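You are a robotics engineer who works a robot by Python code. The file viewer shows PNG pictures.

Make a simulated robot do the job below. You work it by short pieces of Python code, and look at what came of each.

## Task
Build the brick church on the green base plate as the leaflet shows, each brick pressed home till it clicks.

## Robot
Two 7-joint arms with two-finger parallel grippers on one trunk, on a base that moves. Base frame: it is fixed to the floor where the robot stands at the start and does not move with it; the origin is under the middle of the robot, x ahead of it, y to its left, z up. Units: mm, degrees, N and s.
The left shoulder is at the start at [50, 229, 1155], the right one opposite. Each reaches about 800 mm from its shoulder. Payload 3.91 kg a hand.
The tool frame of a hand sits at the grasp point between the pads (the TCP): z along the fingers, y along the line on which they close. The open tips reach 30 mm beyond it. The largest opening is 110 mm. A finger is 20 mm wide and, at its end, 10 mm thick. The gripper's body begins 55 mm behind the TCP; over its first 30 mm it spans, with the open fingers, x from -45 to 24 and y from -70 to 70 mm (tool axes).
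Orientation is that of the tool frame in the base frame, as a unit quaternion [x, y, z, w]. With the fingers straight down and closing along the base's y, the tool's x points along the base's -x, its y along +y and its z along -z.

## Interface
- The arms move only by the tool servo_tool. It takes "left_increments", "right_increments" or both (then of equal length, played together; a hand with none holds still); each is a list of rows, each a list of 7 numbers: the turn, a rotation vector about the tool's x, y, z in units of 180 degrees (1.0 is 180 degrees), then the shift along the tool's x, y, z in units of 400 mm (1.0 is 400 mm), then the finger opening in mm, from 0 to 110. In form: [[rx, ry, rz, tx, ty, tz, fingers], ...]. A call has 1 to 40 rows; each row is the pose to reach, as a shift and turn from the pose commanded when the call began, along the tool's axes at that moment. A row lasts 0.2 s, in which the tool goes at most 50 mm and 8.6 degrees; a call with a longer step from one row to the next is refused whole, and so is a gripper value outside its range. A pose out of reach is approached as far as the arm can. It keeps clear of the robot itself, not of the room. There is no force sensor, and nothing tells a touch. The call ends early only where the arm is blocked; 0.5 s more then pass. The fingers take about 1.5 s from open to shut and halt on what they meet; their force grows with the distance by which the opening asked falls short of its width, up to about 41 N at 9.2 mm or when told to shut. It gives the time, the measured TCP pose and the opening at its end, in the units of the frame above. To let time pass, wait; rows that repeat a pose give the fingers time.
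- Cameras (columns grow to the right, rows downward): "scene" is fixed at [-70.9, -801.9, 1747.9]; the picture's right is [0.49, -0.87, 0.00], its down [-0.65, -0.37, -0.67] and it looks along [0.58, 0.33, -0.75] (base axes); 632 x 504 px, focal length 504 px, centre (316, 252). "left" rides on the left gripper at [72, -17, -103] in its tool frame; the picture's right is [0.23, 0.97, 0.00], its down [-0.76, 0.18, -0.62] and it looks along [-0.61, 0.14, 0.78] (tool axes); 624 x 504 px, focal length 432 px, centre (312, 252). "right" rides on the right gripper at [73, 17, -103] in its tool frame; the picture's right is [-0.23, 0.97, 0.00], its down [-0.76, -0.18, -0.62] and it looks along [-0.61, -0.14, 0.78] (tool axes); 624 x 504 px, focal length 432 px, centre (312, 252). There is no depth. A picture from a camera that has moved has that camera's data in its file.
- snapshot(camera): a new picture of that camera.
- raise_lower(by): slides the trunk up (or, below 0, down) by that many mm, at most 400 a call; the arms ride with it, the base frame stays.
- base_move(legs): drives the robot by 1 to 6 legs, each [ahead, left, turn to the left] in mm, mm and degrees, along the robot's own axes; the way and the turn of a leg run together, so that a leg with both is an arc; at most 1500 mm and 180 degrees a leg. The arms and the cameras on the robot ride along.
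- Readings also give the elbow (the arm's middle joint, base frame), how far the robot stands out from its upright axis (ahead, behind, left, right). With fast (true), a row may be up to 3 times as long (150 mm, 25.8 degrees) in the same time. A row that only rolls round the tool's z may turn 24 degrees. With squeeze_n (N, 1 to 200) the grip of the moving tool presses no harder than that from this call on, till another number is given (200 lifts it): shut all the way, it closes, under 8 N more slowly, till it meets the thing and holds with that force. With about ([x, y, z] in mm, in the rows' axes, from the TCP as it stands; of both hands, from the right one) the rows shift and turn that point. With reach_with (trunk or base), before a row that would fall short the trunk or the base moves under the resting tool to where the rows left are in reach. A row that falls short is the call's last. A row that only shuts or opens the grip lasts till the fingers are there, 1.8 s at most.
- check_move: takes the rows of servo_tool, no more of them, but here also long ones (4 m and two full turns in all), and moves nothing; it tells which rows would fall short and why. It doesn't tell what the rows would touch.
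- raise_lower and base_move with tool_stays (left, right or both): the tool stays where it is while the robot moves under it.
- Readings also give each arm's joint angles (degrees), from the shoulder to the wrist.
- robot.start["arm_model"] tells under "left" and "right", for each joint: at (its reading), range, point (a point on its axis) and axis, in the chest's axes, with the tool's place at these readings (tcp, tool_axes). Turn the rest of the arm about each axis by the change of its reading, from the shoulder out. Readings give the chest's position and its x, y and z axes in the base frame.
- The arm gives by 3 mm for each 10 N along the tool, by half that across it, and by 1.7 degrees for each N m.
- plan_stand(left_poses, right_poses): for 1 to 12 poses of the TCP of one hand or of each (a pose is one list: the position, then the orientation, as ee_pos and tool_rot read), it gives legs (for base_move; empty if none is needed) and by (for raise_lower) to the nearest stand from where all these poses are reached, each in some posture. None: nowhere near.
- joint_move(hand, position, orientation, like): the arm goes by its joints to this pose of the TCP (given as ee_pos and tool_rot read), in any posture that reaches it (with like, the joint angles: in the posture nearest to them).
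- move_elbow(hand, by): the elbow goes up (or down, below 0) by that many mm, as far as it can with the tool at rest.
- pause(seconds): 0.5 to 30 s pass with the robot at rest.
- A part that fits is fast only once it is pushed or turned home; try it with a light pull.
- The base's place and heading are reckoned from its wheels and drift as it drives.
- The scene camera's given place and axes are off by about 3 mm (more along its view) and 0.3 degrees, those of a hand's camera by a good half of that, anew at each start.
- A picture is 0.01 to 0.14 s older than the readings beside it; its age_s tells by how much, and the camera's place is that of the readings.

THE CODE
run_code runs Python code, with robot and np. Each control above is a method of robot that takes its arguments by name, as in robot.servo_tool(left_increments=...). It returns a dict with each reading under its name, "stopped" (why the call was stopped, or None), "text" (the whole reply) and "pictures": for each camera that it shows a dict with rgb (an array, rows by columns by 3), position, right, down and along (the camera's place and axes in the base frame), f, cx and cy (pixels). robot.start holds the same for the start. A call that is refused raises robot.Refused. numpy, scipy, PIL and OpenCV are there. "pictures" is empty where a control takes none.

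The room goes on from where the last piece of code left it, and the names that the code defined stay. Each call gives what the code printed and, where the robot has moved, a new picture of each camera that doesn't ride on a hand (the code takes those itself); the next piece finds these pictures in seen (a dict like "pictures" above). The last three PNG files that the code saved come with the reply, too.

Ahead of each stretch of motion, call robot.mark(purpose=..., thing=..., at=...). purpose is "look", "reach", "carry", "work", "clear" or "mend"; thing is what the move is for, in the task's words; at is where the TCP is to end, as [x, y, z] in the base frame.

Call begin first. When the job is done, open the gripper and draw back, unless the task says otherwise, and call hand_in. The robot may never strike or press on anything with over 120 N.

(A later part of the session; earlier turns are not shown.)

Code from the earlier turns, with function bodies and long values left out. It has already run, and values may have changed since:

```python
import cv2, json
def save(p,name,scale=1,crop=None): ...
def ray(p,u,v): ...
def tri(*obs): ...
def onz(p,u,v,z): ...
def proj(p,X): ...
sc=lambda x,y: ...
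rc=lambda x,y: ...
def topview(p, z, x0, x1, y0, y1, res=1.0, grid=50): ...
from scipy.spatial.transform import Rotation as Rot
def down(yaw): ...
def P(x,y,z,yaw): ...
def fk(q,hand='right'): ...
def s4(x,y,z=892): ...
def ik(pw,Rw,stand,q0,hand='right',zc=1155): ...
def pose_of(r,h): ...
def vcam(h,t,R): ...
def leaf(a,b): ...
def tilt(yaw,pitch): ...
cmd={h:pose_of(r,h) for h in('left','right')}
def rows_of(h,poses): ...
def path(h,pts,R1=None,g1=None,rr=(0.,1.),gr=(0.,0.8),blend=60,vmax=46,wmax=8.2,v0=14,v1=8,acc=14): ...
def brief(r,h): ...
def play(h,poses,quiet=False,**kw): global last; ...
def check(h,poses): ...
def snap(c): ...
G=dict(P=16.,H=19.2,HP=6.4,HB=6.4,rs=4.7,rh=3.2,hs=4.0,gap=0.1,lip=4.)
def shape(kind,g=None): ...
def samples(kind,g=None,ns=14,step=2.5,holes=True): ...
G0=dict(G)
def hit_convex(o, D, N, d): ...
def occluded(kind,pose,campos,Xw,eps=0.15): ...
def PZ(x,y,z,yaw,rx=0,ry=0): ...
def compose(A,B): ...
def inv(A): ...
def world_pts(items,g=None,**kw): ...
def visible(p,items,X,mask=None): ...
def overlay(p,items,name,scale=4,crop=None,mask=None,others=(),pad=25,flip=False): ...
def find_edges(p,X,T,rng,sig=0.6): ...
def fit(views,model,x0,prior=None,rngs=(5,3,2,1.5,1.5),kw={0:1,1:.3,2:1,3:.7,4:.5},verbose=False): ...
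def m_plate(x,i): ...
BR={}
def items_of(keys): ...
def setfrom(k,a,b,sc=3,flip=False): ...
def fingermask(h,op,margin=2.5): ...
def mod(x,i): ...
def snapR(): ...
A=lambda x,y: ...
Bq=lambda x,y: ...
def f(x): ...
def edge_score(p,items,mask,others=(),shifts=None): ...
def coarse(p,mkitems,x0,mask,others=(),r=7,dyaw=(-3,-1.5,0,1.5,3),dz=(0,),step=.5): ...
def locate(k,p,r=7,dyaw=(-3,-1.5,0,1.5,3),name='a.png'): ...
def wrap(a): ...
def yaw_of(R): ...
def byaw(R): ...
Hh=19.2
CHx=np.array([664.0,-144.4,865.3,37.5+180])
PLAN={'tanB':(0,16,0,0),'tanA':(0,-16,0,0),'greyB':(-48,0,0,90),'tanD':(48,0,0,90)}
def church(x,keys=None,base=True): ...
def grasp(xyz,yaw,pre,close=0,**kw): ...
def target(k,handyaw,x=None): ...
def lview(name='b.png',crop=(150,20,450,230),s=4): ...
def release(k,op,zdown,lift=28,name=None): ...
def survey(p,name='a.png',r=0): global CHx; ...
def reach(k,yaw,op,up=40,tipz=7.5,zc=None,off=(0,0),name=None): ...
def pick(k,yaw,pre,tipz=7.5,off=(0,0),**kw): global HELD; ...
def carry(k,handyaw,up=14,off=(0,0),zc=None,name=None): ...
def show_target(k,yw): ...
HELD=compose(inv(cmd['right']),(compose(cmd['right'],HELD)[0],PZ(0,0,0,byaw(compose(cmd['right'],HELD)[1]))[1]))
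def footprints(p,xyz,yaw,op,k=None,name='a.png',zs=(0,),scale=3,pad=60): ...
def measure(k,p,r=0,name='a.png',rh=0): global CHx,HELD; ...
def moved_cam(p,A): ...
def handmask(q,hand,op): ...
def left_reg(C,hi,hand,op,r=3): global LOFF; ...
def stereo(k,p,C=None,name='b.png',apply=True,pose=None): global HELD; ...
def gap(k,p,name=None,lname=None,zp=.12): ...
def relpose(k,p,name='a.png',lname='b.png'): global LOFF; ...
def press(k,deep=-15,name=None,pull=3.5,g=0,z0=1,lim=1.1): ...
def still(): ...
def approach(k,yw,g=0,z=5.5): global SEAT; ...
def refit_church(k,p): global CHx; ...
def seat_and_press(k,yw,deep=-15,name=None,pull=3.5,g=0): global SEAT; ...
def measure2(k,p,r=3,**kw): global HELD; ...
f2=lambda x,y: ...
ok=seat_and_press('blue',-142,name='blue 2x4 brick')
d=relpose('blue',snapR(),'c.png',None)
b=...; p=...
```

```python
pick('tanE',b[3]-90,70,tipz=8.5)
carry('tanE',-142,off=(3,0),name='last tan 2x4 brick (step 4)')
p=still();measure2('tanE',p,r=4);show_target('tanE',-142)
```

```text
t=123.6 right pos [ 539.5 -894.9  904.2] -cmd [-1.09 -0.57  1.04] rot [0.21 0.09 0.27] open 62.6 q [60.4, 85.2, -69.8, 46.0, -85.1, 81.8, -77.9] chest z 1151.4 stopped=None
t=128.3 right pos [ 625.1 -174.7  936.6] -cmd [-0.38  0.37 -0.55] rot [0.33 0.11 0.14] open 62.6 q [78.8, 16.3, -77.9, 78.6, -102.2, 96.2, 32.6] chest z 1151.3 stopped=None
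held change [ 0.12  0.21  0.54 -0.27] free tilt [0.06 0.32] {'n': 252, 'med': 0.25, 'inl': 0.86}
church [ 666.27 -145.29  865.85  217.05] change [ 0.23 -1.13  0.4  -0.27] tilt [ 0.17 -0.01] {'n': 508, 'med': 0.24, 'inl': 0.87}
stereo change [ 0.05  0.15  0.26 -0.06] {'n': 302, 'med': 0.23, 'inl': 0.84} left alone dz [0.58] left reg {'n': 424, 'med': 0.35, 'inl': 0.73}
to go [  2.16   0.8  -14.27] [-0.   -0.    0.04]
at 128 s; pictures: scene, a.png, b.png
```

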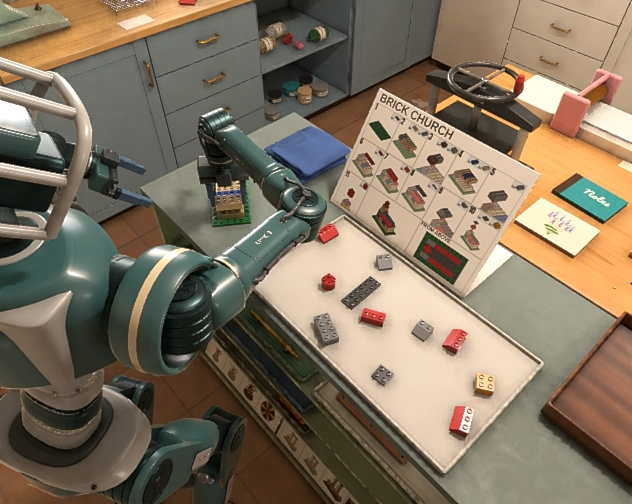

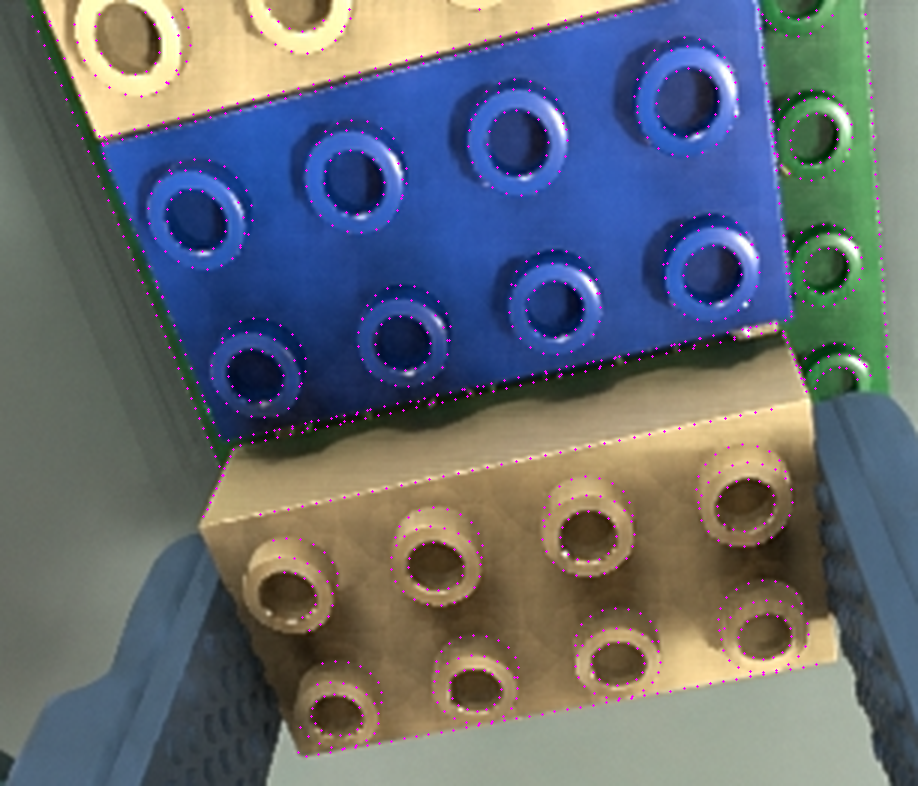

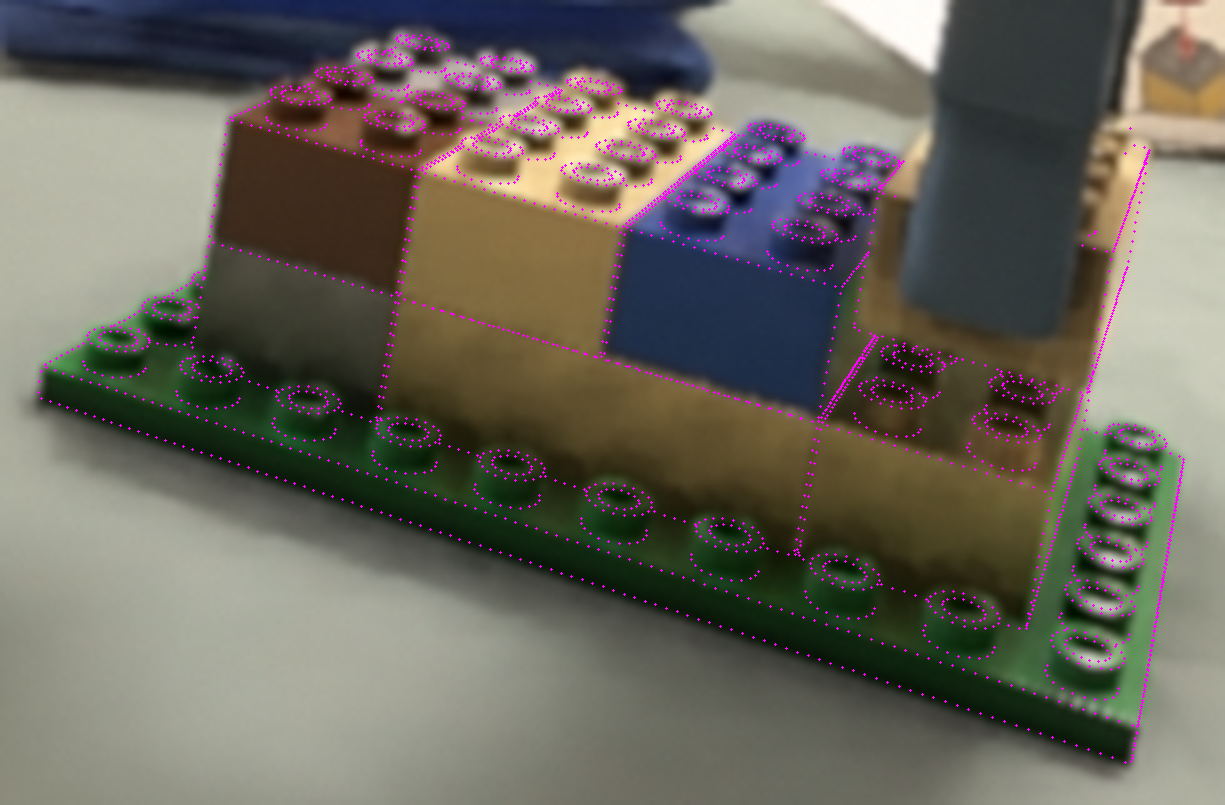

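```python
ok=seat_and_press('tanE',-142,name='last tan 2x4 brick');d=relpose('tanE',snapR(),'c.png',None)
if ok and abs(d[2])<.8:
    release('tanE',76,0.3,name='last tan 2x4 brick (step 4)')
    p=snapR();survey(p,None)
    reach('greyA',BR['greyA'][1][3]-180,46,name='grey 2x4 brick (step 5)')
    p=still();b=locate('greyA',p,name=None)
    footprints(p,b[:3]+[0,0,37.5],b[3]-180,40,'greyA',zs=(0,12),pad=100)
```

```text
church again [ 0.16  0.02 -0.56 -0.02] {'n': 511, 'med': 0.25, 'inl': 0.89}
t=131.6 right pos [ 626.9 -173.6  921.8] -cmd [-0.9   0.63 14.48] rot [ 0.44 -0.22  0.12] open 62.2 q [77.5, 15.9, -78.7, 77.4, -103.4, 94.5, 31.8] chest z 1152.1 stopped=None
gap XYZ [-0.12  0.07  0.06] yaw 0.07 tilt [ 0.11 -0.06] | slip [0.01 0.01 0.01] | church shift [ -0.2   -0.07 -15.26  -0.    -0.01  -0.25] 0.96 0.86
t=132.5 right pos [ 627.4 -174.8  923.9] -cmd [-0.4  -0.57 -1.92] rot [0.25 0.33 0.23] open 62.2 q [77.9, 16.0, -78.6, 77.7, -102.8, 95.1, 32.0] chest z 1151.8 stopped=None
gap XYZ [-0.14  0.08  0.08] yaw 0.07 tilt [ 0.05 -0.02] | slip [0.   0.01 0.02] | church shift [-0.19 -0.07  3.29 -0.01  0.01 -0.18] 0.94 0.87
right [-0.31  0.1   0.27] {'n': 203, 'med': 0.21, 'inl': 0.96}
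both [-0.33  0.1   0.32] {'n': 264, 'med': 0.22, 'inl': 0.94}
t=134.1 right pos [ 627.7 -173.6  951.3] -cmd [-0.1   0.63  0.98] rot [-0.15  0.07  0.23] open 76.4 q [80.3, 15.8, -77.5, 78.1, -101.3, 97.7, 32.6] chest z 1152.1 stopped=None
church [ 666.25 -145.67  864.7   217.16] change [-0.18 -0.4  -0.59  0.13] {'n': 836, 'med': 0.27, 'inl': 0.85}
t=137.0 right pos [ 440.1 -542.8  942.1] -cmd [-0.24  0.83  0.  ] rot [0.1  0.05 0.01] open 46.1 q [67.6, 101.2, -74.4, 136.3, -91.6, 82.5, -3.2] chest z 1151.3 stopped=None
greyA [ 441.07 -543.68  864.65   49.22] moved [ 0.73 -0.05  0.05  0.45] {'n': 301, 'med': 0.21, 'inl': 0.93}
at 137 s; pictures: scene, c.png, a.png
```

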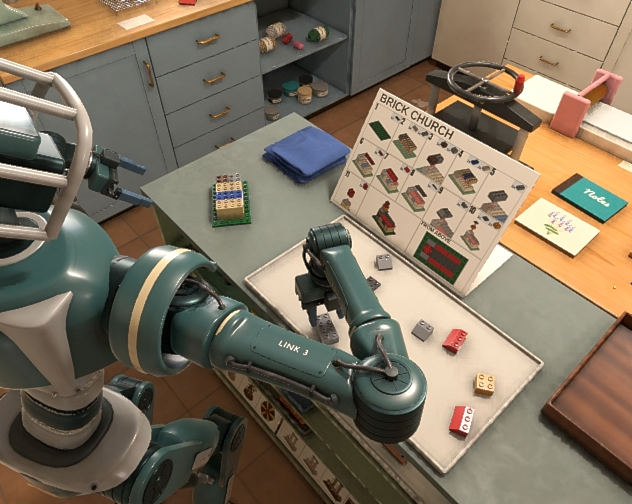

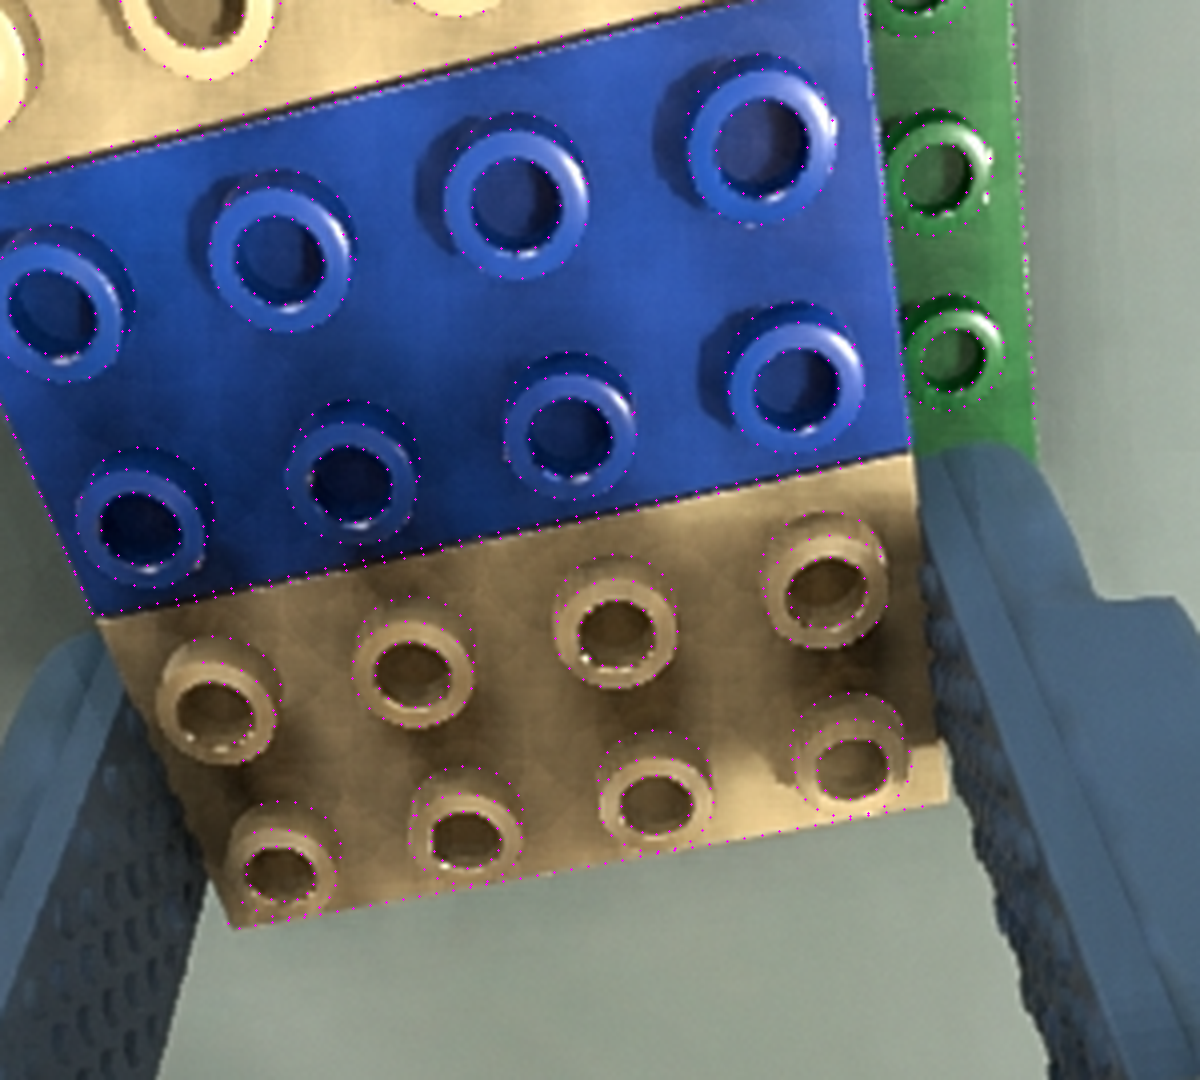

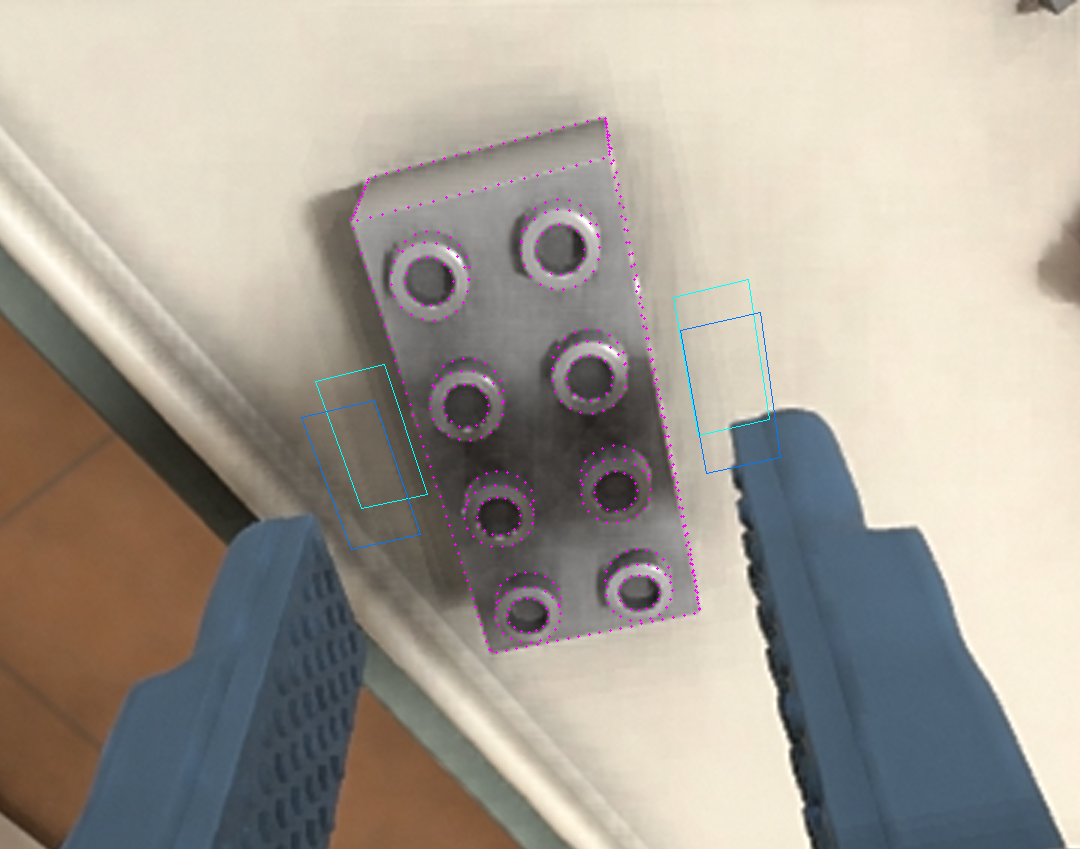

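```python
pick('greyA',b[3]-180,39,tipz=8)
carry('greyA',-52,name='grey 2x4 brick (step 5)')
p=still();measure2('greyA',p,r=4);show_target('greyA',-52)
```

```text
t=138.4 right pos [ 440.3 -543.4  903.5] -cmd [-0.77  0.28  0.85] rot [ 0.01  0.26 -0.03] open 30.2 q [62.9, 99.5, -78.9, 135.1, -98.0, 76.0, -2.6] chest z 1151.3 stopped=None
t=142.2 right pos [ 703.9 -115.2  954. ] -cmd [-0.6   1.48 -1.1 ] rot [-0.1  -0.21 -0.13] open 30.2 q [86.4, -5.5, -80.9, 35.3, -100.0, 92.5, -77.1] chest z 1151.9 stopped=None
held change [ 0.64 -0.14 -0.4   0.11] free tilt [-0.08 -0.12] {'n': 257, 'med': 0.18, 'inl': 0.89}
church [ 667.29 -146.2   865.38  217.47] change [ 1.05 -0.53  0.68  0.31] tilt [-0.09 -0.09] {'n': 1248, 'med': 0.23, 'inl': 0.87}
stereo change [ 0.06 -0.02  0.1  -0.01] {'n': 343, 'med': 0.26, 'inl': 0.8} left alone dz [0.25] left reg {'n': 471, 'med': 0.31, 'inl': 0.7}
to go [  1.18  -0.96 -12.97] [-0.    0.    0.21]
at 142 s; pictures: scene, a.png, b.png
```

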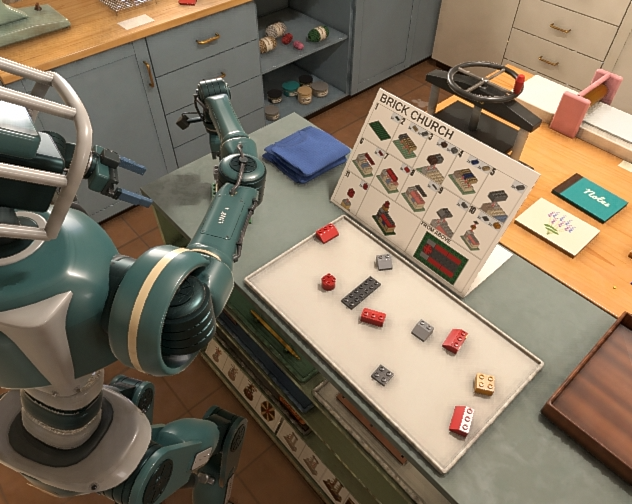

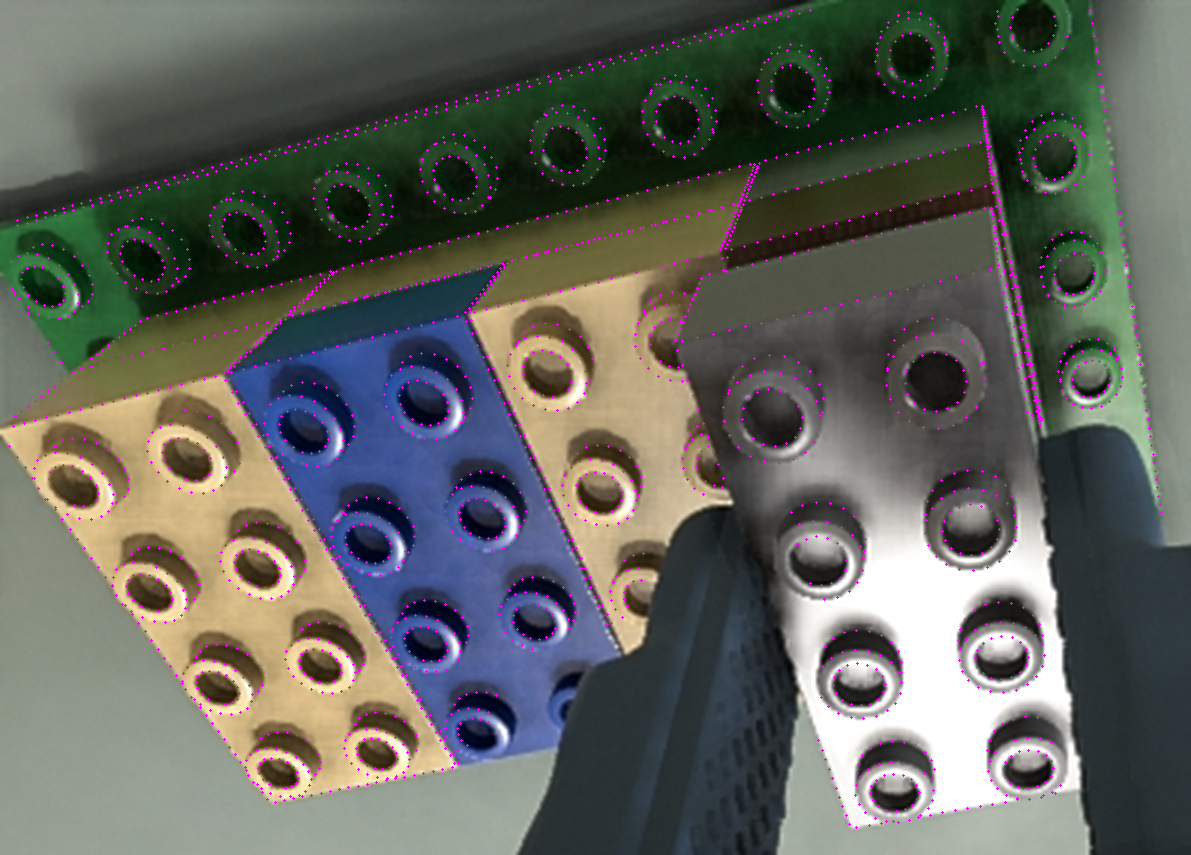

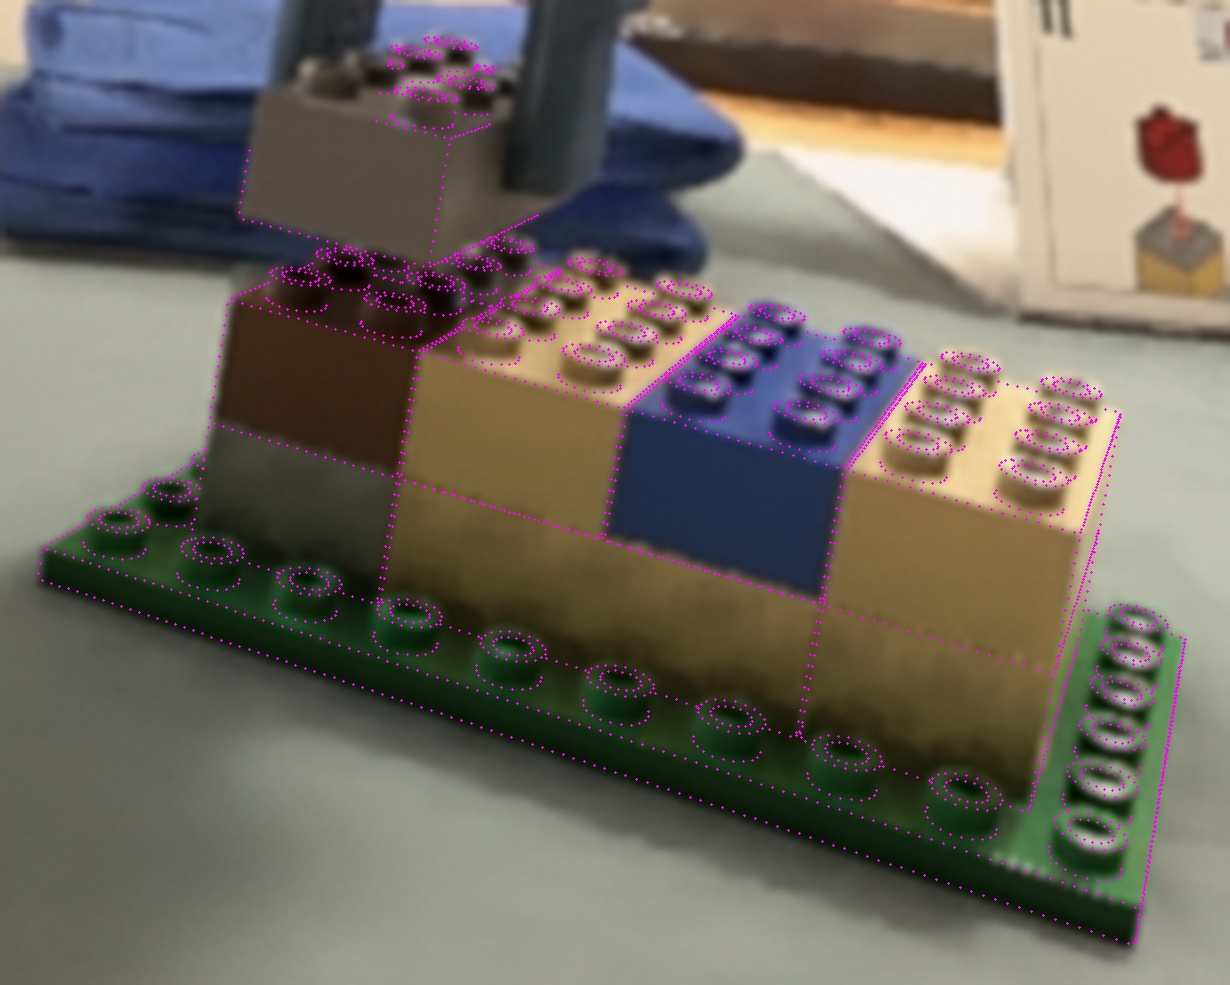

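```python
PLAN.update({'redA':(-8,16,2*Hh,0),'redD':(40,16,2*Hh,0),'redB':(-8,-16,2*Hh,180),'redC':(40,-16,2*Hh,180),'p26':(16,0,3*Hh,0),
 'gsA':(-48,16,3*Hh,0),'gsB':(-48,-16,3*Hh,180),'orange':(-48,0,4*Hh,0),'p22':(-48,0,5*Hh,0),'rnd':(-48,0,5*Hh+6.4,0)})
def loc2w(k,x,y): return PZ(0,0,0,BR[k][1][3])[1].apply([x,y,0])[:2]
ok=seat_and_press('greyA',-52,name='grey 2x4 brick');d=relpose('greyA',snapR(),'c.png','b.png')
if ok and abs(d[2])<.8:
    release('greyA',44,0.3,name='grey 2x4 brick (step 5)')
    p=snapR();survey(p,None)
    reach('redA',BR['redA'][1][3],30,up=28,tipz=19.7,off=loc2w('redA',8,-8),name='red slope (step 6)')
    p=still();b=locate('redA',p)
```

```text
church again [0.04 0.8  0.26 0.63] {'n': 700, 'med': 0.55, 'inl': 0.54}
t=144.8 right pos [ 703.7 -116.   941.3] -cmd [-1.7   0.41 13.91] rot [-0.05 -0.36 -0.05] open 30.2 q [85.2, -6.4, -81.5, 32.9, -100.3, 90.9, -79.4] chest z 1152.6 stopped=None
gap XYZ [ 0.01  0.   -0.13] yaw 0.10 tilt [ 0.06 -0.13] | slip [ 0.    0.1  -0.01] | church shift [ -0.29  -0.04 -14.67  -0.02  -0.19  -0.25] 0.9 0.86
t=145.8 right pos [ 705.3 -116.1  944.9] -cmd [-0.1   0.31 -0.99] rot [-0.1  -0.21  0.06] open 30.2 q [85.6, -5.9, -81.5, 34.1, -100.1, 91.3, -78.8] chest z 1151.4 stopped=None
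gap XYZ [ 0.02  0.02 -0.23] yaw 0.10 tilt [ 0.01 -0.02] | slip [-0.    0.09 -0.02] | church shift [-0.19 -0.05  3.86 -0.01 -0.07 -0.17] 0.89 0.86
right [-0.02  0.1  -0.33] {'n': 226, 'med': 0.19, 'inl': 0.89}
both [-0.06 -0.02 -0.1 ] {'n': 341, 'med': 0.28, 'inl': 0.79}
t=147.3 right pos [ 705.7 -116.5  970.4] -cmd [ 0.3  -0.09  0.01] rot [ 0.   -0.26  0.06] open 44.4 q [88.0, -5.6, -80.7, 34.8, -99.1, 93.6, -78.4] chest z 1151.5 stopped=None
church [ 667.54 -144.29  865.88  218.22] change [0.21 1.1  0.25 0.13] {'n': 1674, 'med': 0.26, 'inl': 0.83}
t=151.0 right pos [ 511.3 -624.6  942.8] -cmd [ 0.06 -0.74  0.5 ] rot [-0.    0.    0.15] open 30.6 q [70.4, 97.5, -76.0, 114.1, -89.8, 83.9, -73.2] chest z 1151.5 stopped=None
redA [ 517.18 -613.41  864.6   279.36] moved [-0.63  1.24  0.   -0.14] {'n': 162, 'med': 0.3, 'inl': 0.85}
at 151 s; pictures: scene, c.png, b.png, a.png
```

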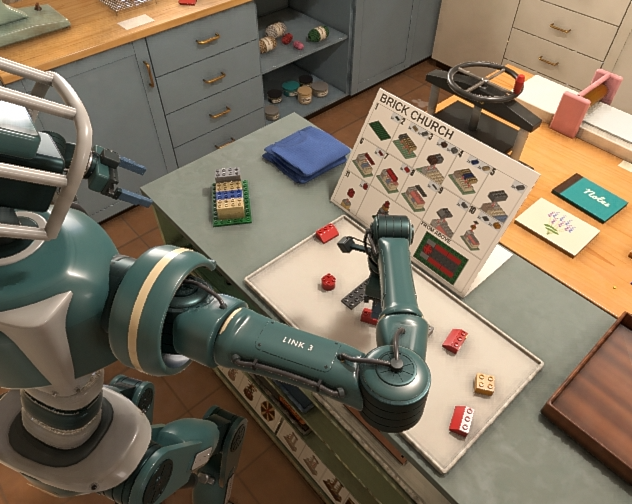

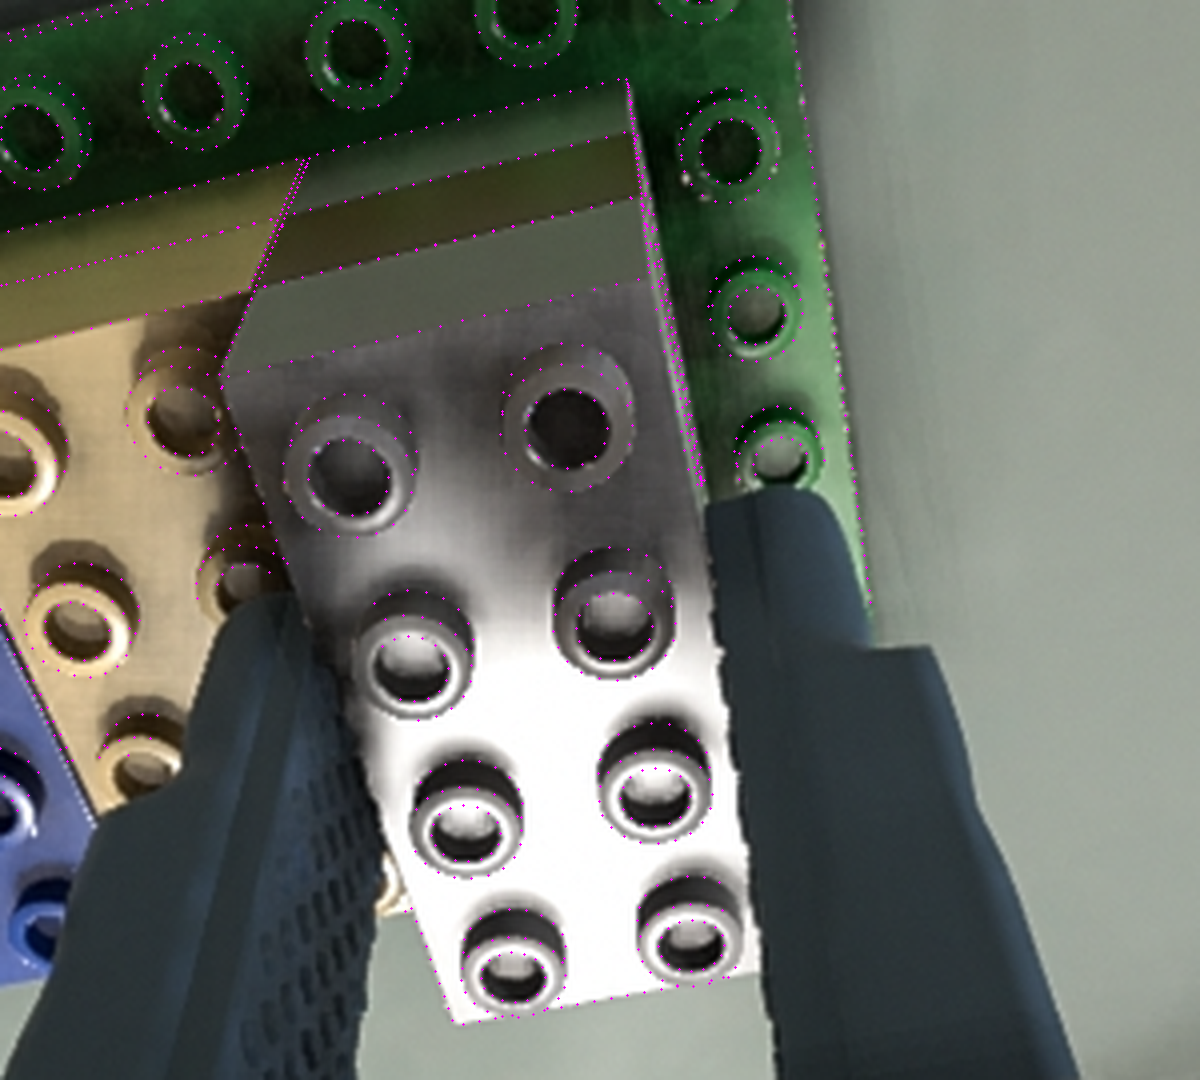

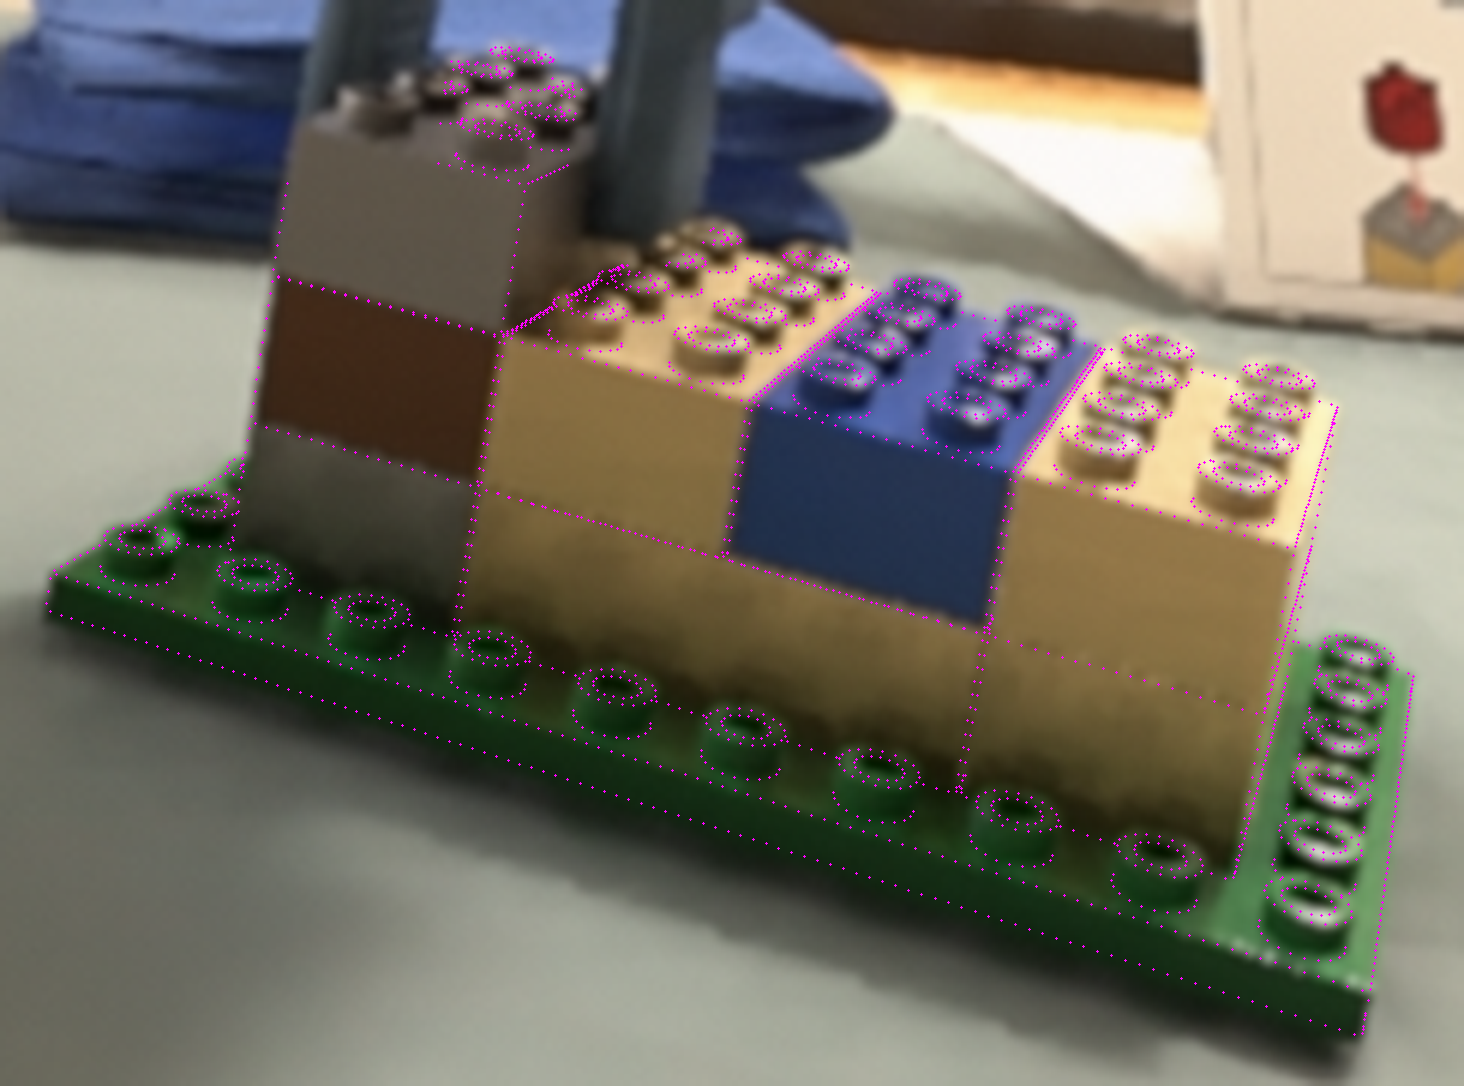

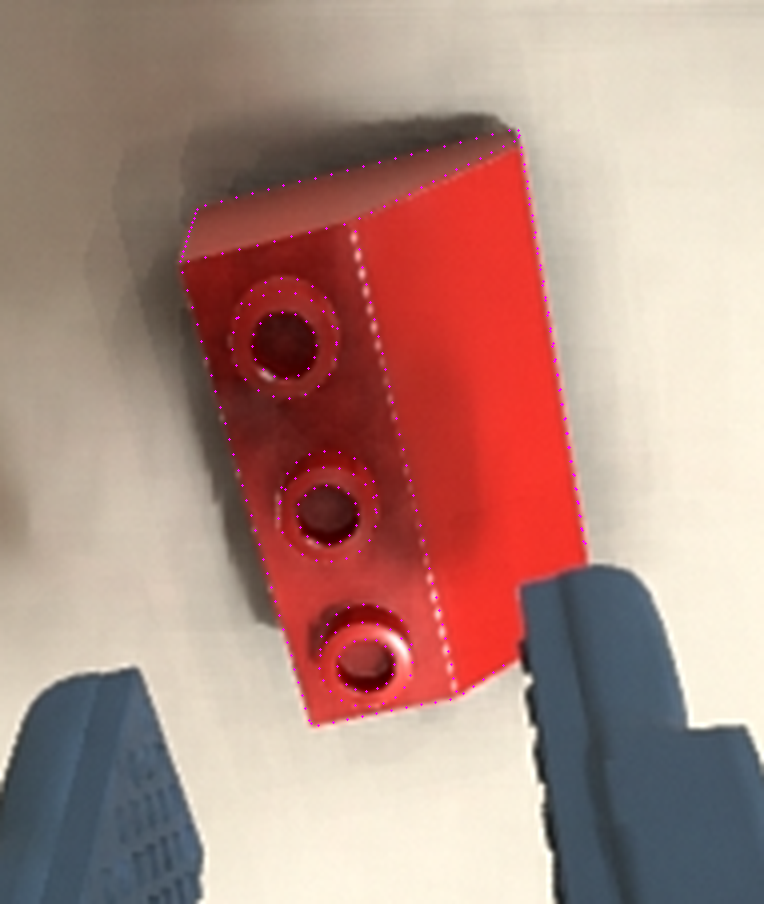

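```python
mk=fingermask('right',p['op'])
x,info=fit([(p,mk,[])],lambda x,i:([('s3',PZ(*x[:4]))],dict(G,lip=x[4])),np.r_[b,4.],prior=[9,9,.5,9,5],rngs=(2,1.5,1.2));print(x,info)
G['lip']=G0['lip']=round(float(x[4]),1);b=locate('redA',p,r=1,dyaw=(0,),name=None)
pick('redA',b[3],15,tipz=19.7,off=loc2w('redA',8,-8),squeeze_n=25)
p=still();overlay(p,[('s3',compose(cmd['right'],HELD))],'a.png',5,pad=40,mask=fingermask('right',p['op']))
```

```text
[ 517.18 -613.38  864.61  279.44    6.04] {'n': 163, 'med': 0.25, 'inl': 0.88}
redA [ 517.18 -613.39  864.61  279.44] moved [0.   0.03 0.01 0.08] {'n': 163, 'med': 0.26, 'inl': 0.89}
t=152.4 right pos [ 510.7 -621.6  915.3] -cmd [0.1  0.99 0.99] rot [ 0.25 -0.06 -0.11] open 9.0 q [67.6, 96.7, -78.4, 114.0, -92.0, 79.2, -71.9] chest z 1151.6 stopped=None
at 152 s; pictures: scene, a.png
```

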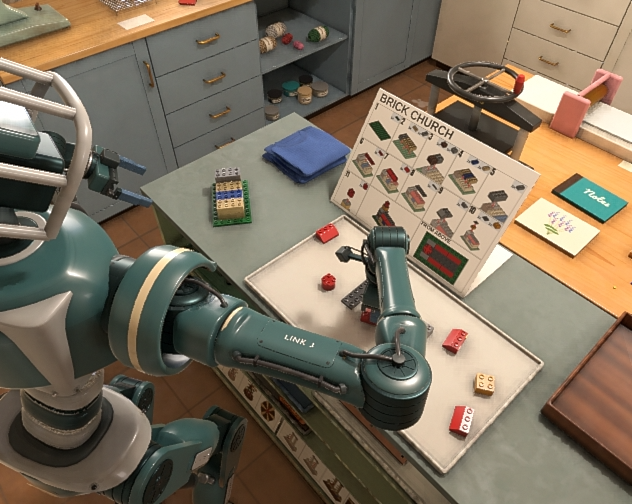

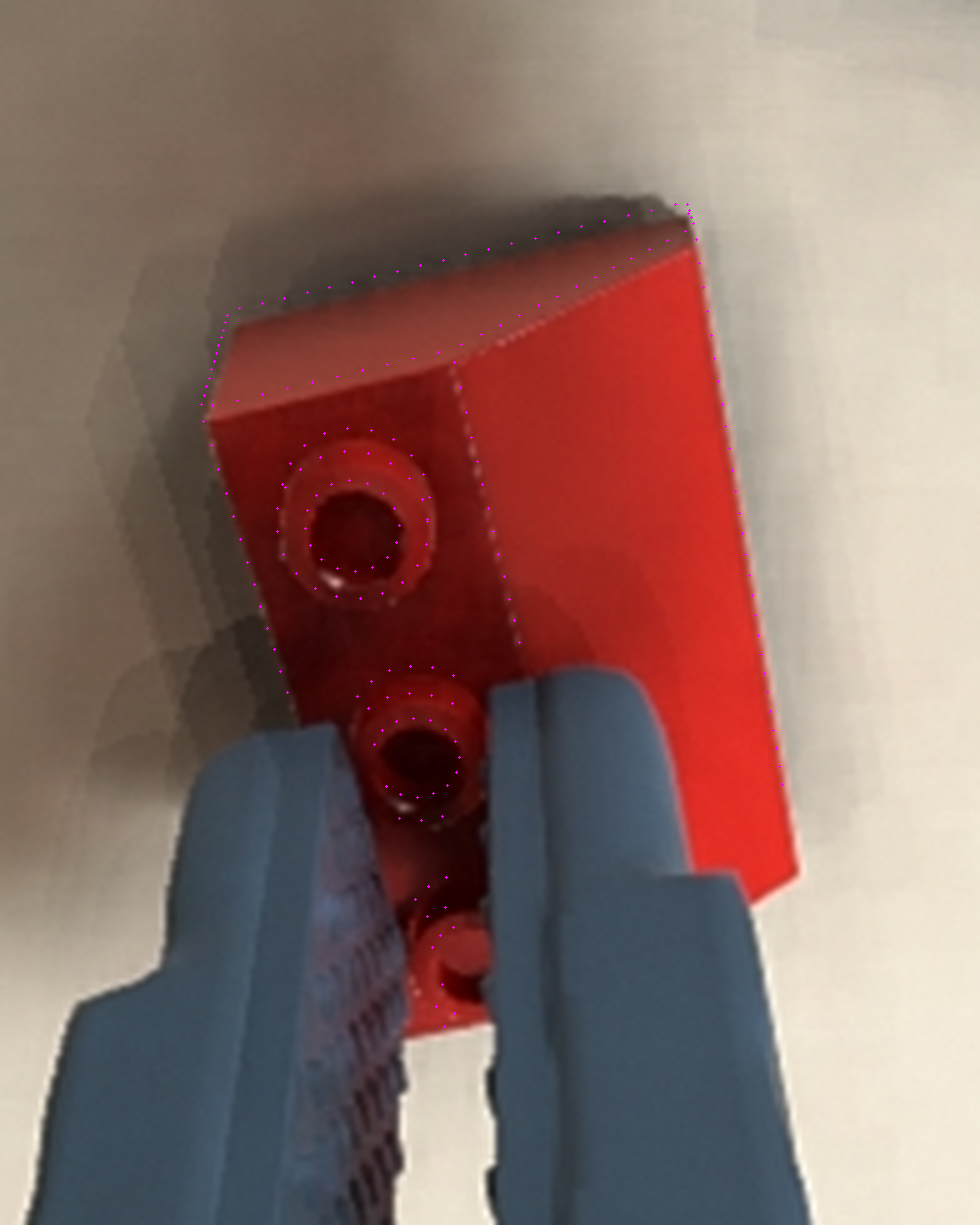

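```python
carry('redA',-142,off=(3,0),name='red slope (step 6)')
p=still();measure2('redA',p,r=4,rh=2);show_target('redA',-142)
```

```text
t=156.0 right pos [ 669.2 -152.5  967.9] -cmd [-0.93 -0.07 -0.08] rot [-0.  -0.  -0.3] open 8.3 q [87.1, 8.4, -82.3, 60.9, -96.1, 95.0, 23.6] chest z 1147.5 stopped=None
held change [-0.26  0.5   0.32  0.54  0.74  1.58] free tilt [0.74 1.58] {'n': 91, 'med': 0.27, 'inl': 0.8}
church [ 667.59 -144.72  865.07  218.31] change [ 0.05 -0.43 -0.81  0.09] tilt [-0.25  0.1 ] {'n': 635, 'med': 0.27, 'inl': 0.82}
stereo change [ 0.5 -0.  -0.5  0.1] {'n': 176, 'med': 0.48, 'inl': 0.6} left alone dz [-0.23] left reg {'n': 476, 'med': 0.33, 'inl': 0.72}
to go [  3.59   2.28 -14.58] [-0.4  1.7 -0.5]
at 156 s; pictures: scene, a.png, b.png
```

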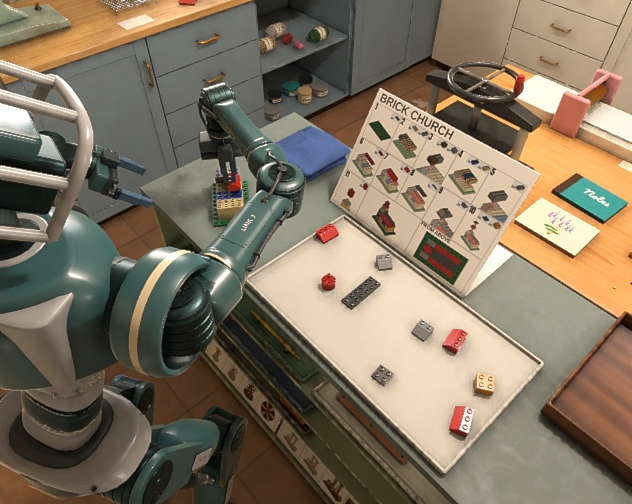

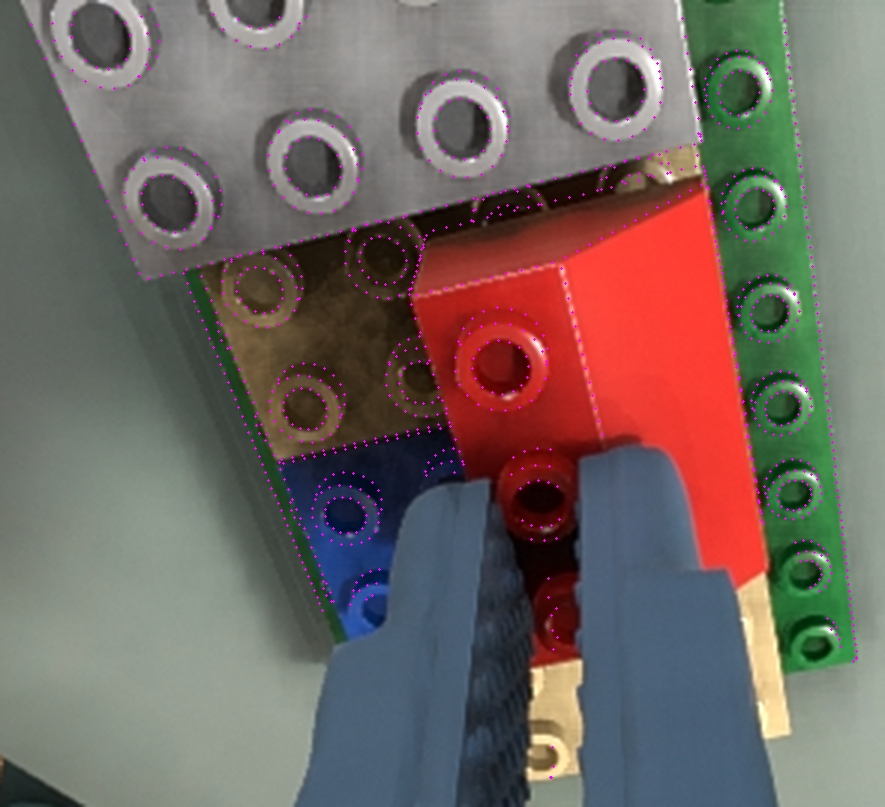

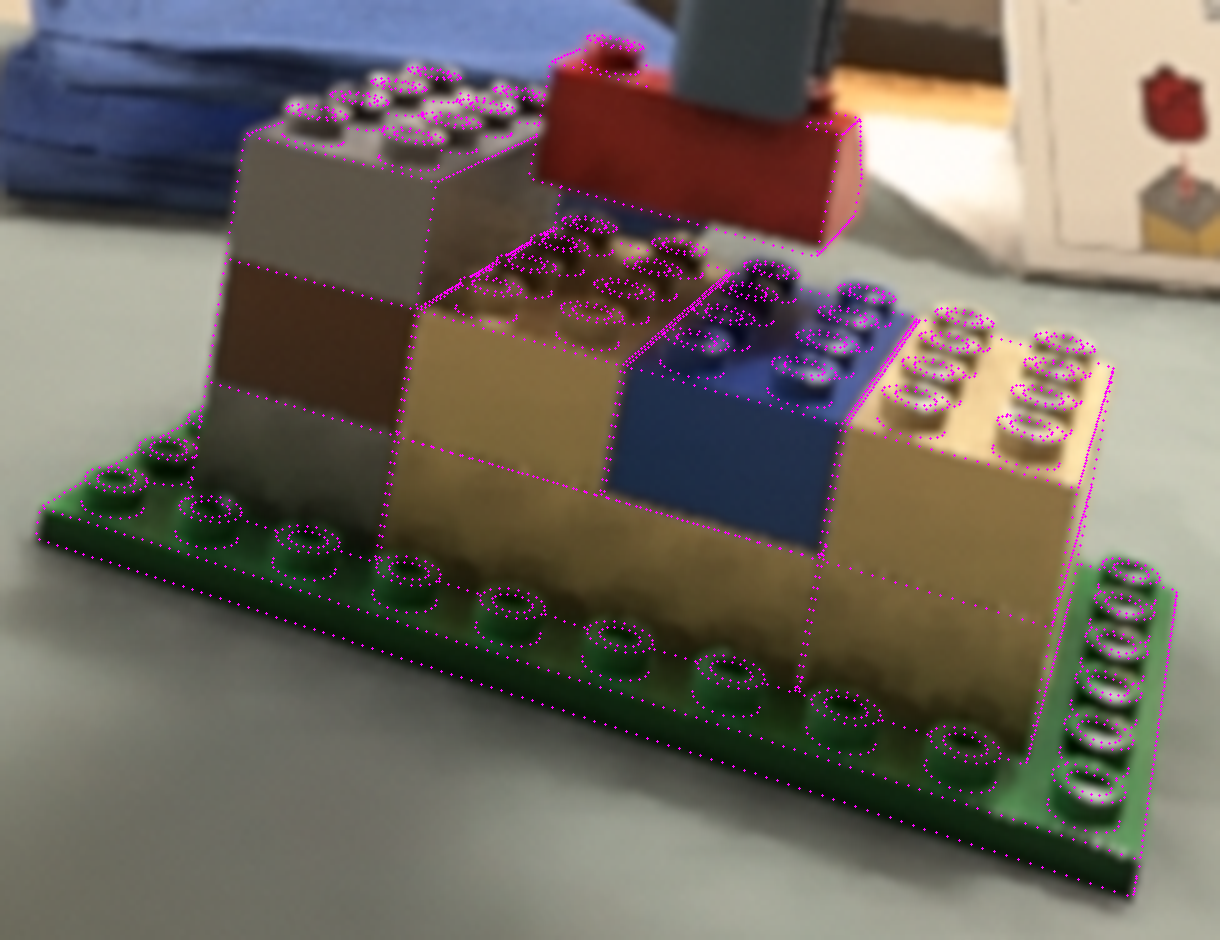

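```python
def fingermask(h,op,margin=2.0):
    c=vcam(h,np.zeros(3),Rot.identity());m=np.zeros((504,624),np.uint8)
    for s in(-1,1):
        for box in ([(x,s*(op/2+y),z) for x in(-10,10) for y,z in[(0,30.2),(8,30.2),(10.8,27),(10.8,-5),(0,-5)]],
                    [(x,s*(op/2+y),z) for x,y,z in[(-10,0,5),(10,0,5),(-10,14,6),(10,14,6),(-11,0,-55),(11,0,-55),(-11,19,-55),(11,19,-55)]]):
            uv=proj(c,np.array(box,float));cv2.fillConvexPoly(m,cv2.convexHull(np.round(uv-.5).astype(np.int32)),1)
    poly=[(0,364),(624,262),(624,504),(0,504)] if h=='right' else [(0,262),(624,358),(624,504),(0,504)]
    cv2.fillPoly(m,[np.array(poly)],1)
    k=int(margin)*2+1
    return cv2.dilate(m,np.ones((k,k),np.uint8))>0
def level():
    global HELD
    w=compose(cmd['right'],HELD);HELD=compose(inv(cmd['right']),(w[0],PZ(0,0,0,byaw(w[1]))[1]))
def stereo6(k,p,tilt=None,name='a.png',lname='b.png',apply=True):
    global HELD
    kind=BR[k][0];hp=compose(p['cmd'],HELD);mh=lambda x:[(kind,compose(hp,PZ(*x)))];ch=church(CHx);mk=fingermask('right',p['op'])
    q,mq,info=left_reg(CHx,mh(np.zeros(4)),p['cmd'],p['op']);V=[(p,mk,ch),(q,mq,ch)];kw={0:1,1:.8,2:.5,3:.5,4:.3}
    x6,i6=fit(V,lambda x,i:(mh(x),G),np.zeros(6),prior=[3,3,3,3,3,3],rngs=(2.5,2,1.5,1.2),kw=kw)
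    x4,i4=fit(V,lambda x,i:(mh(x),G),np.zeros(4),prior=[3,3,3,3],rngs=(2.5,2,1.5,1.2),kw=kw)
    xm,im_=fit(V[:1],lambda x,i:(mh(x),G),np.zeros(4),prior=[3,3,3,3],rngs=(2.5,2,1.5,1.2),kw=kw)
    print('6dof',x6,i6,'\n4dof',x4,i4,'\nmono',xm,im_)
    x=x6 if tilt else x4
    if name: overlay(p,mh(x),name,6,mask=mk,pad=20,others=ch)
    if lname: overlay(q,mh(x),lname,10,mask=mq,pad=20,flip=True,others=ch)
    if apply: HELD=compose(inv(p['cmd']),mh(x)[0][1])
level();stereo6('redA',p);show_target('redA',-142)
im=p['rgb'].copy();mk=fingermask('right',p['op']);im[mk^(cv2.erode(mk.astype(np.uint8),np.ones((3,3)))>0)]=(255,255,0);save(im,'c.png',3,(200,100,450,330))
```

```text
6dof [ 0.8   0.12 -0.3  -0.14  2.13  0.55] {'n': 203, 'med': 0.29, 'inl': 0.77} 
4dof [ 0.85 -0.11 -0.04 -0.25] {'n': 184, 'med': 0.44, 'inl': 0.65} 
mono [ 0.42 -0.13  1.19 -0.33] {'n': 110, 'med': 0.38, 'inl': 0.68}
to go [  2.84   2.33 -14.85] [-0.   -0.   -0.26]
at 156 s; pictures: a.png, b.png, c.png
```

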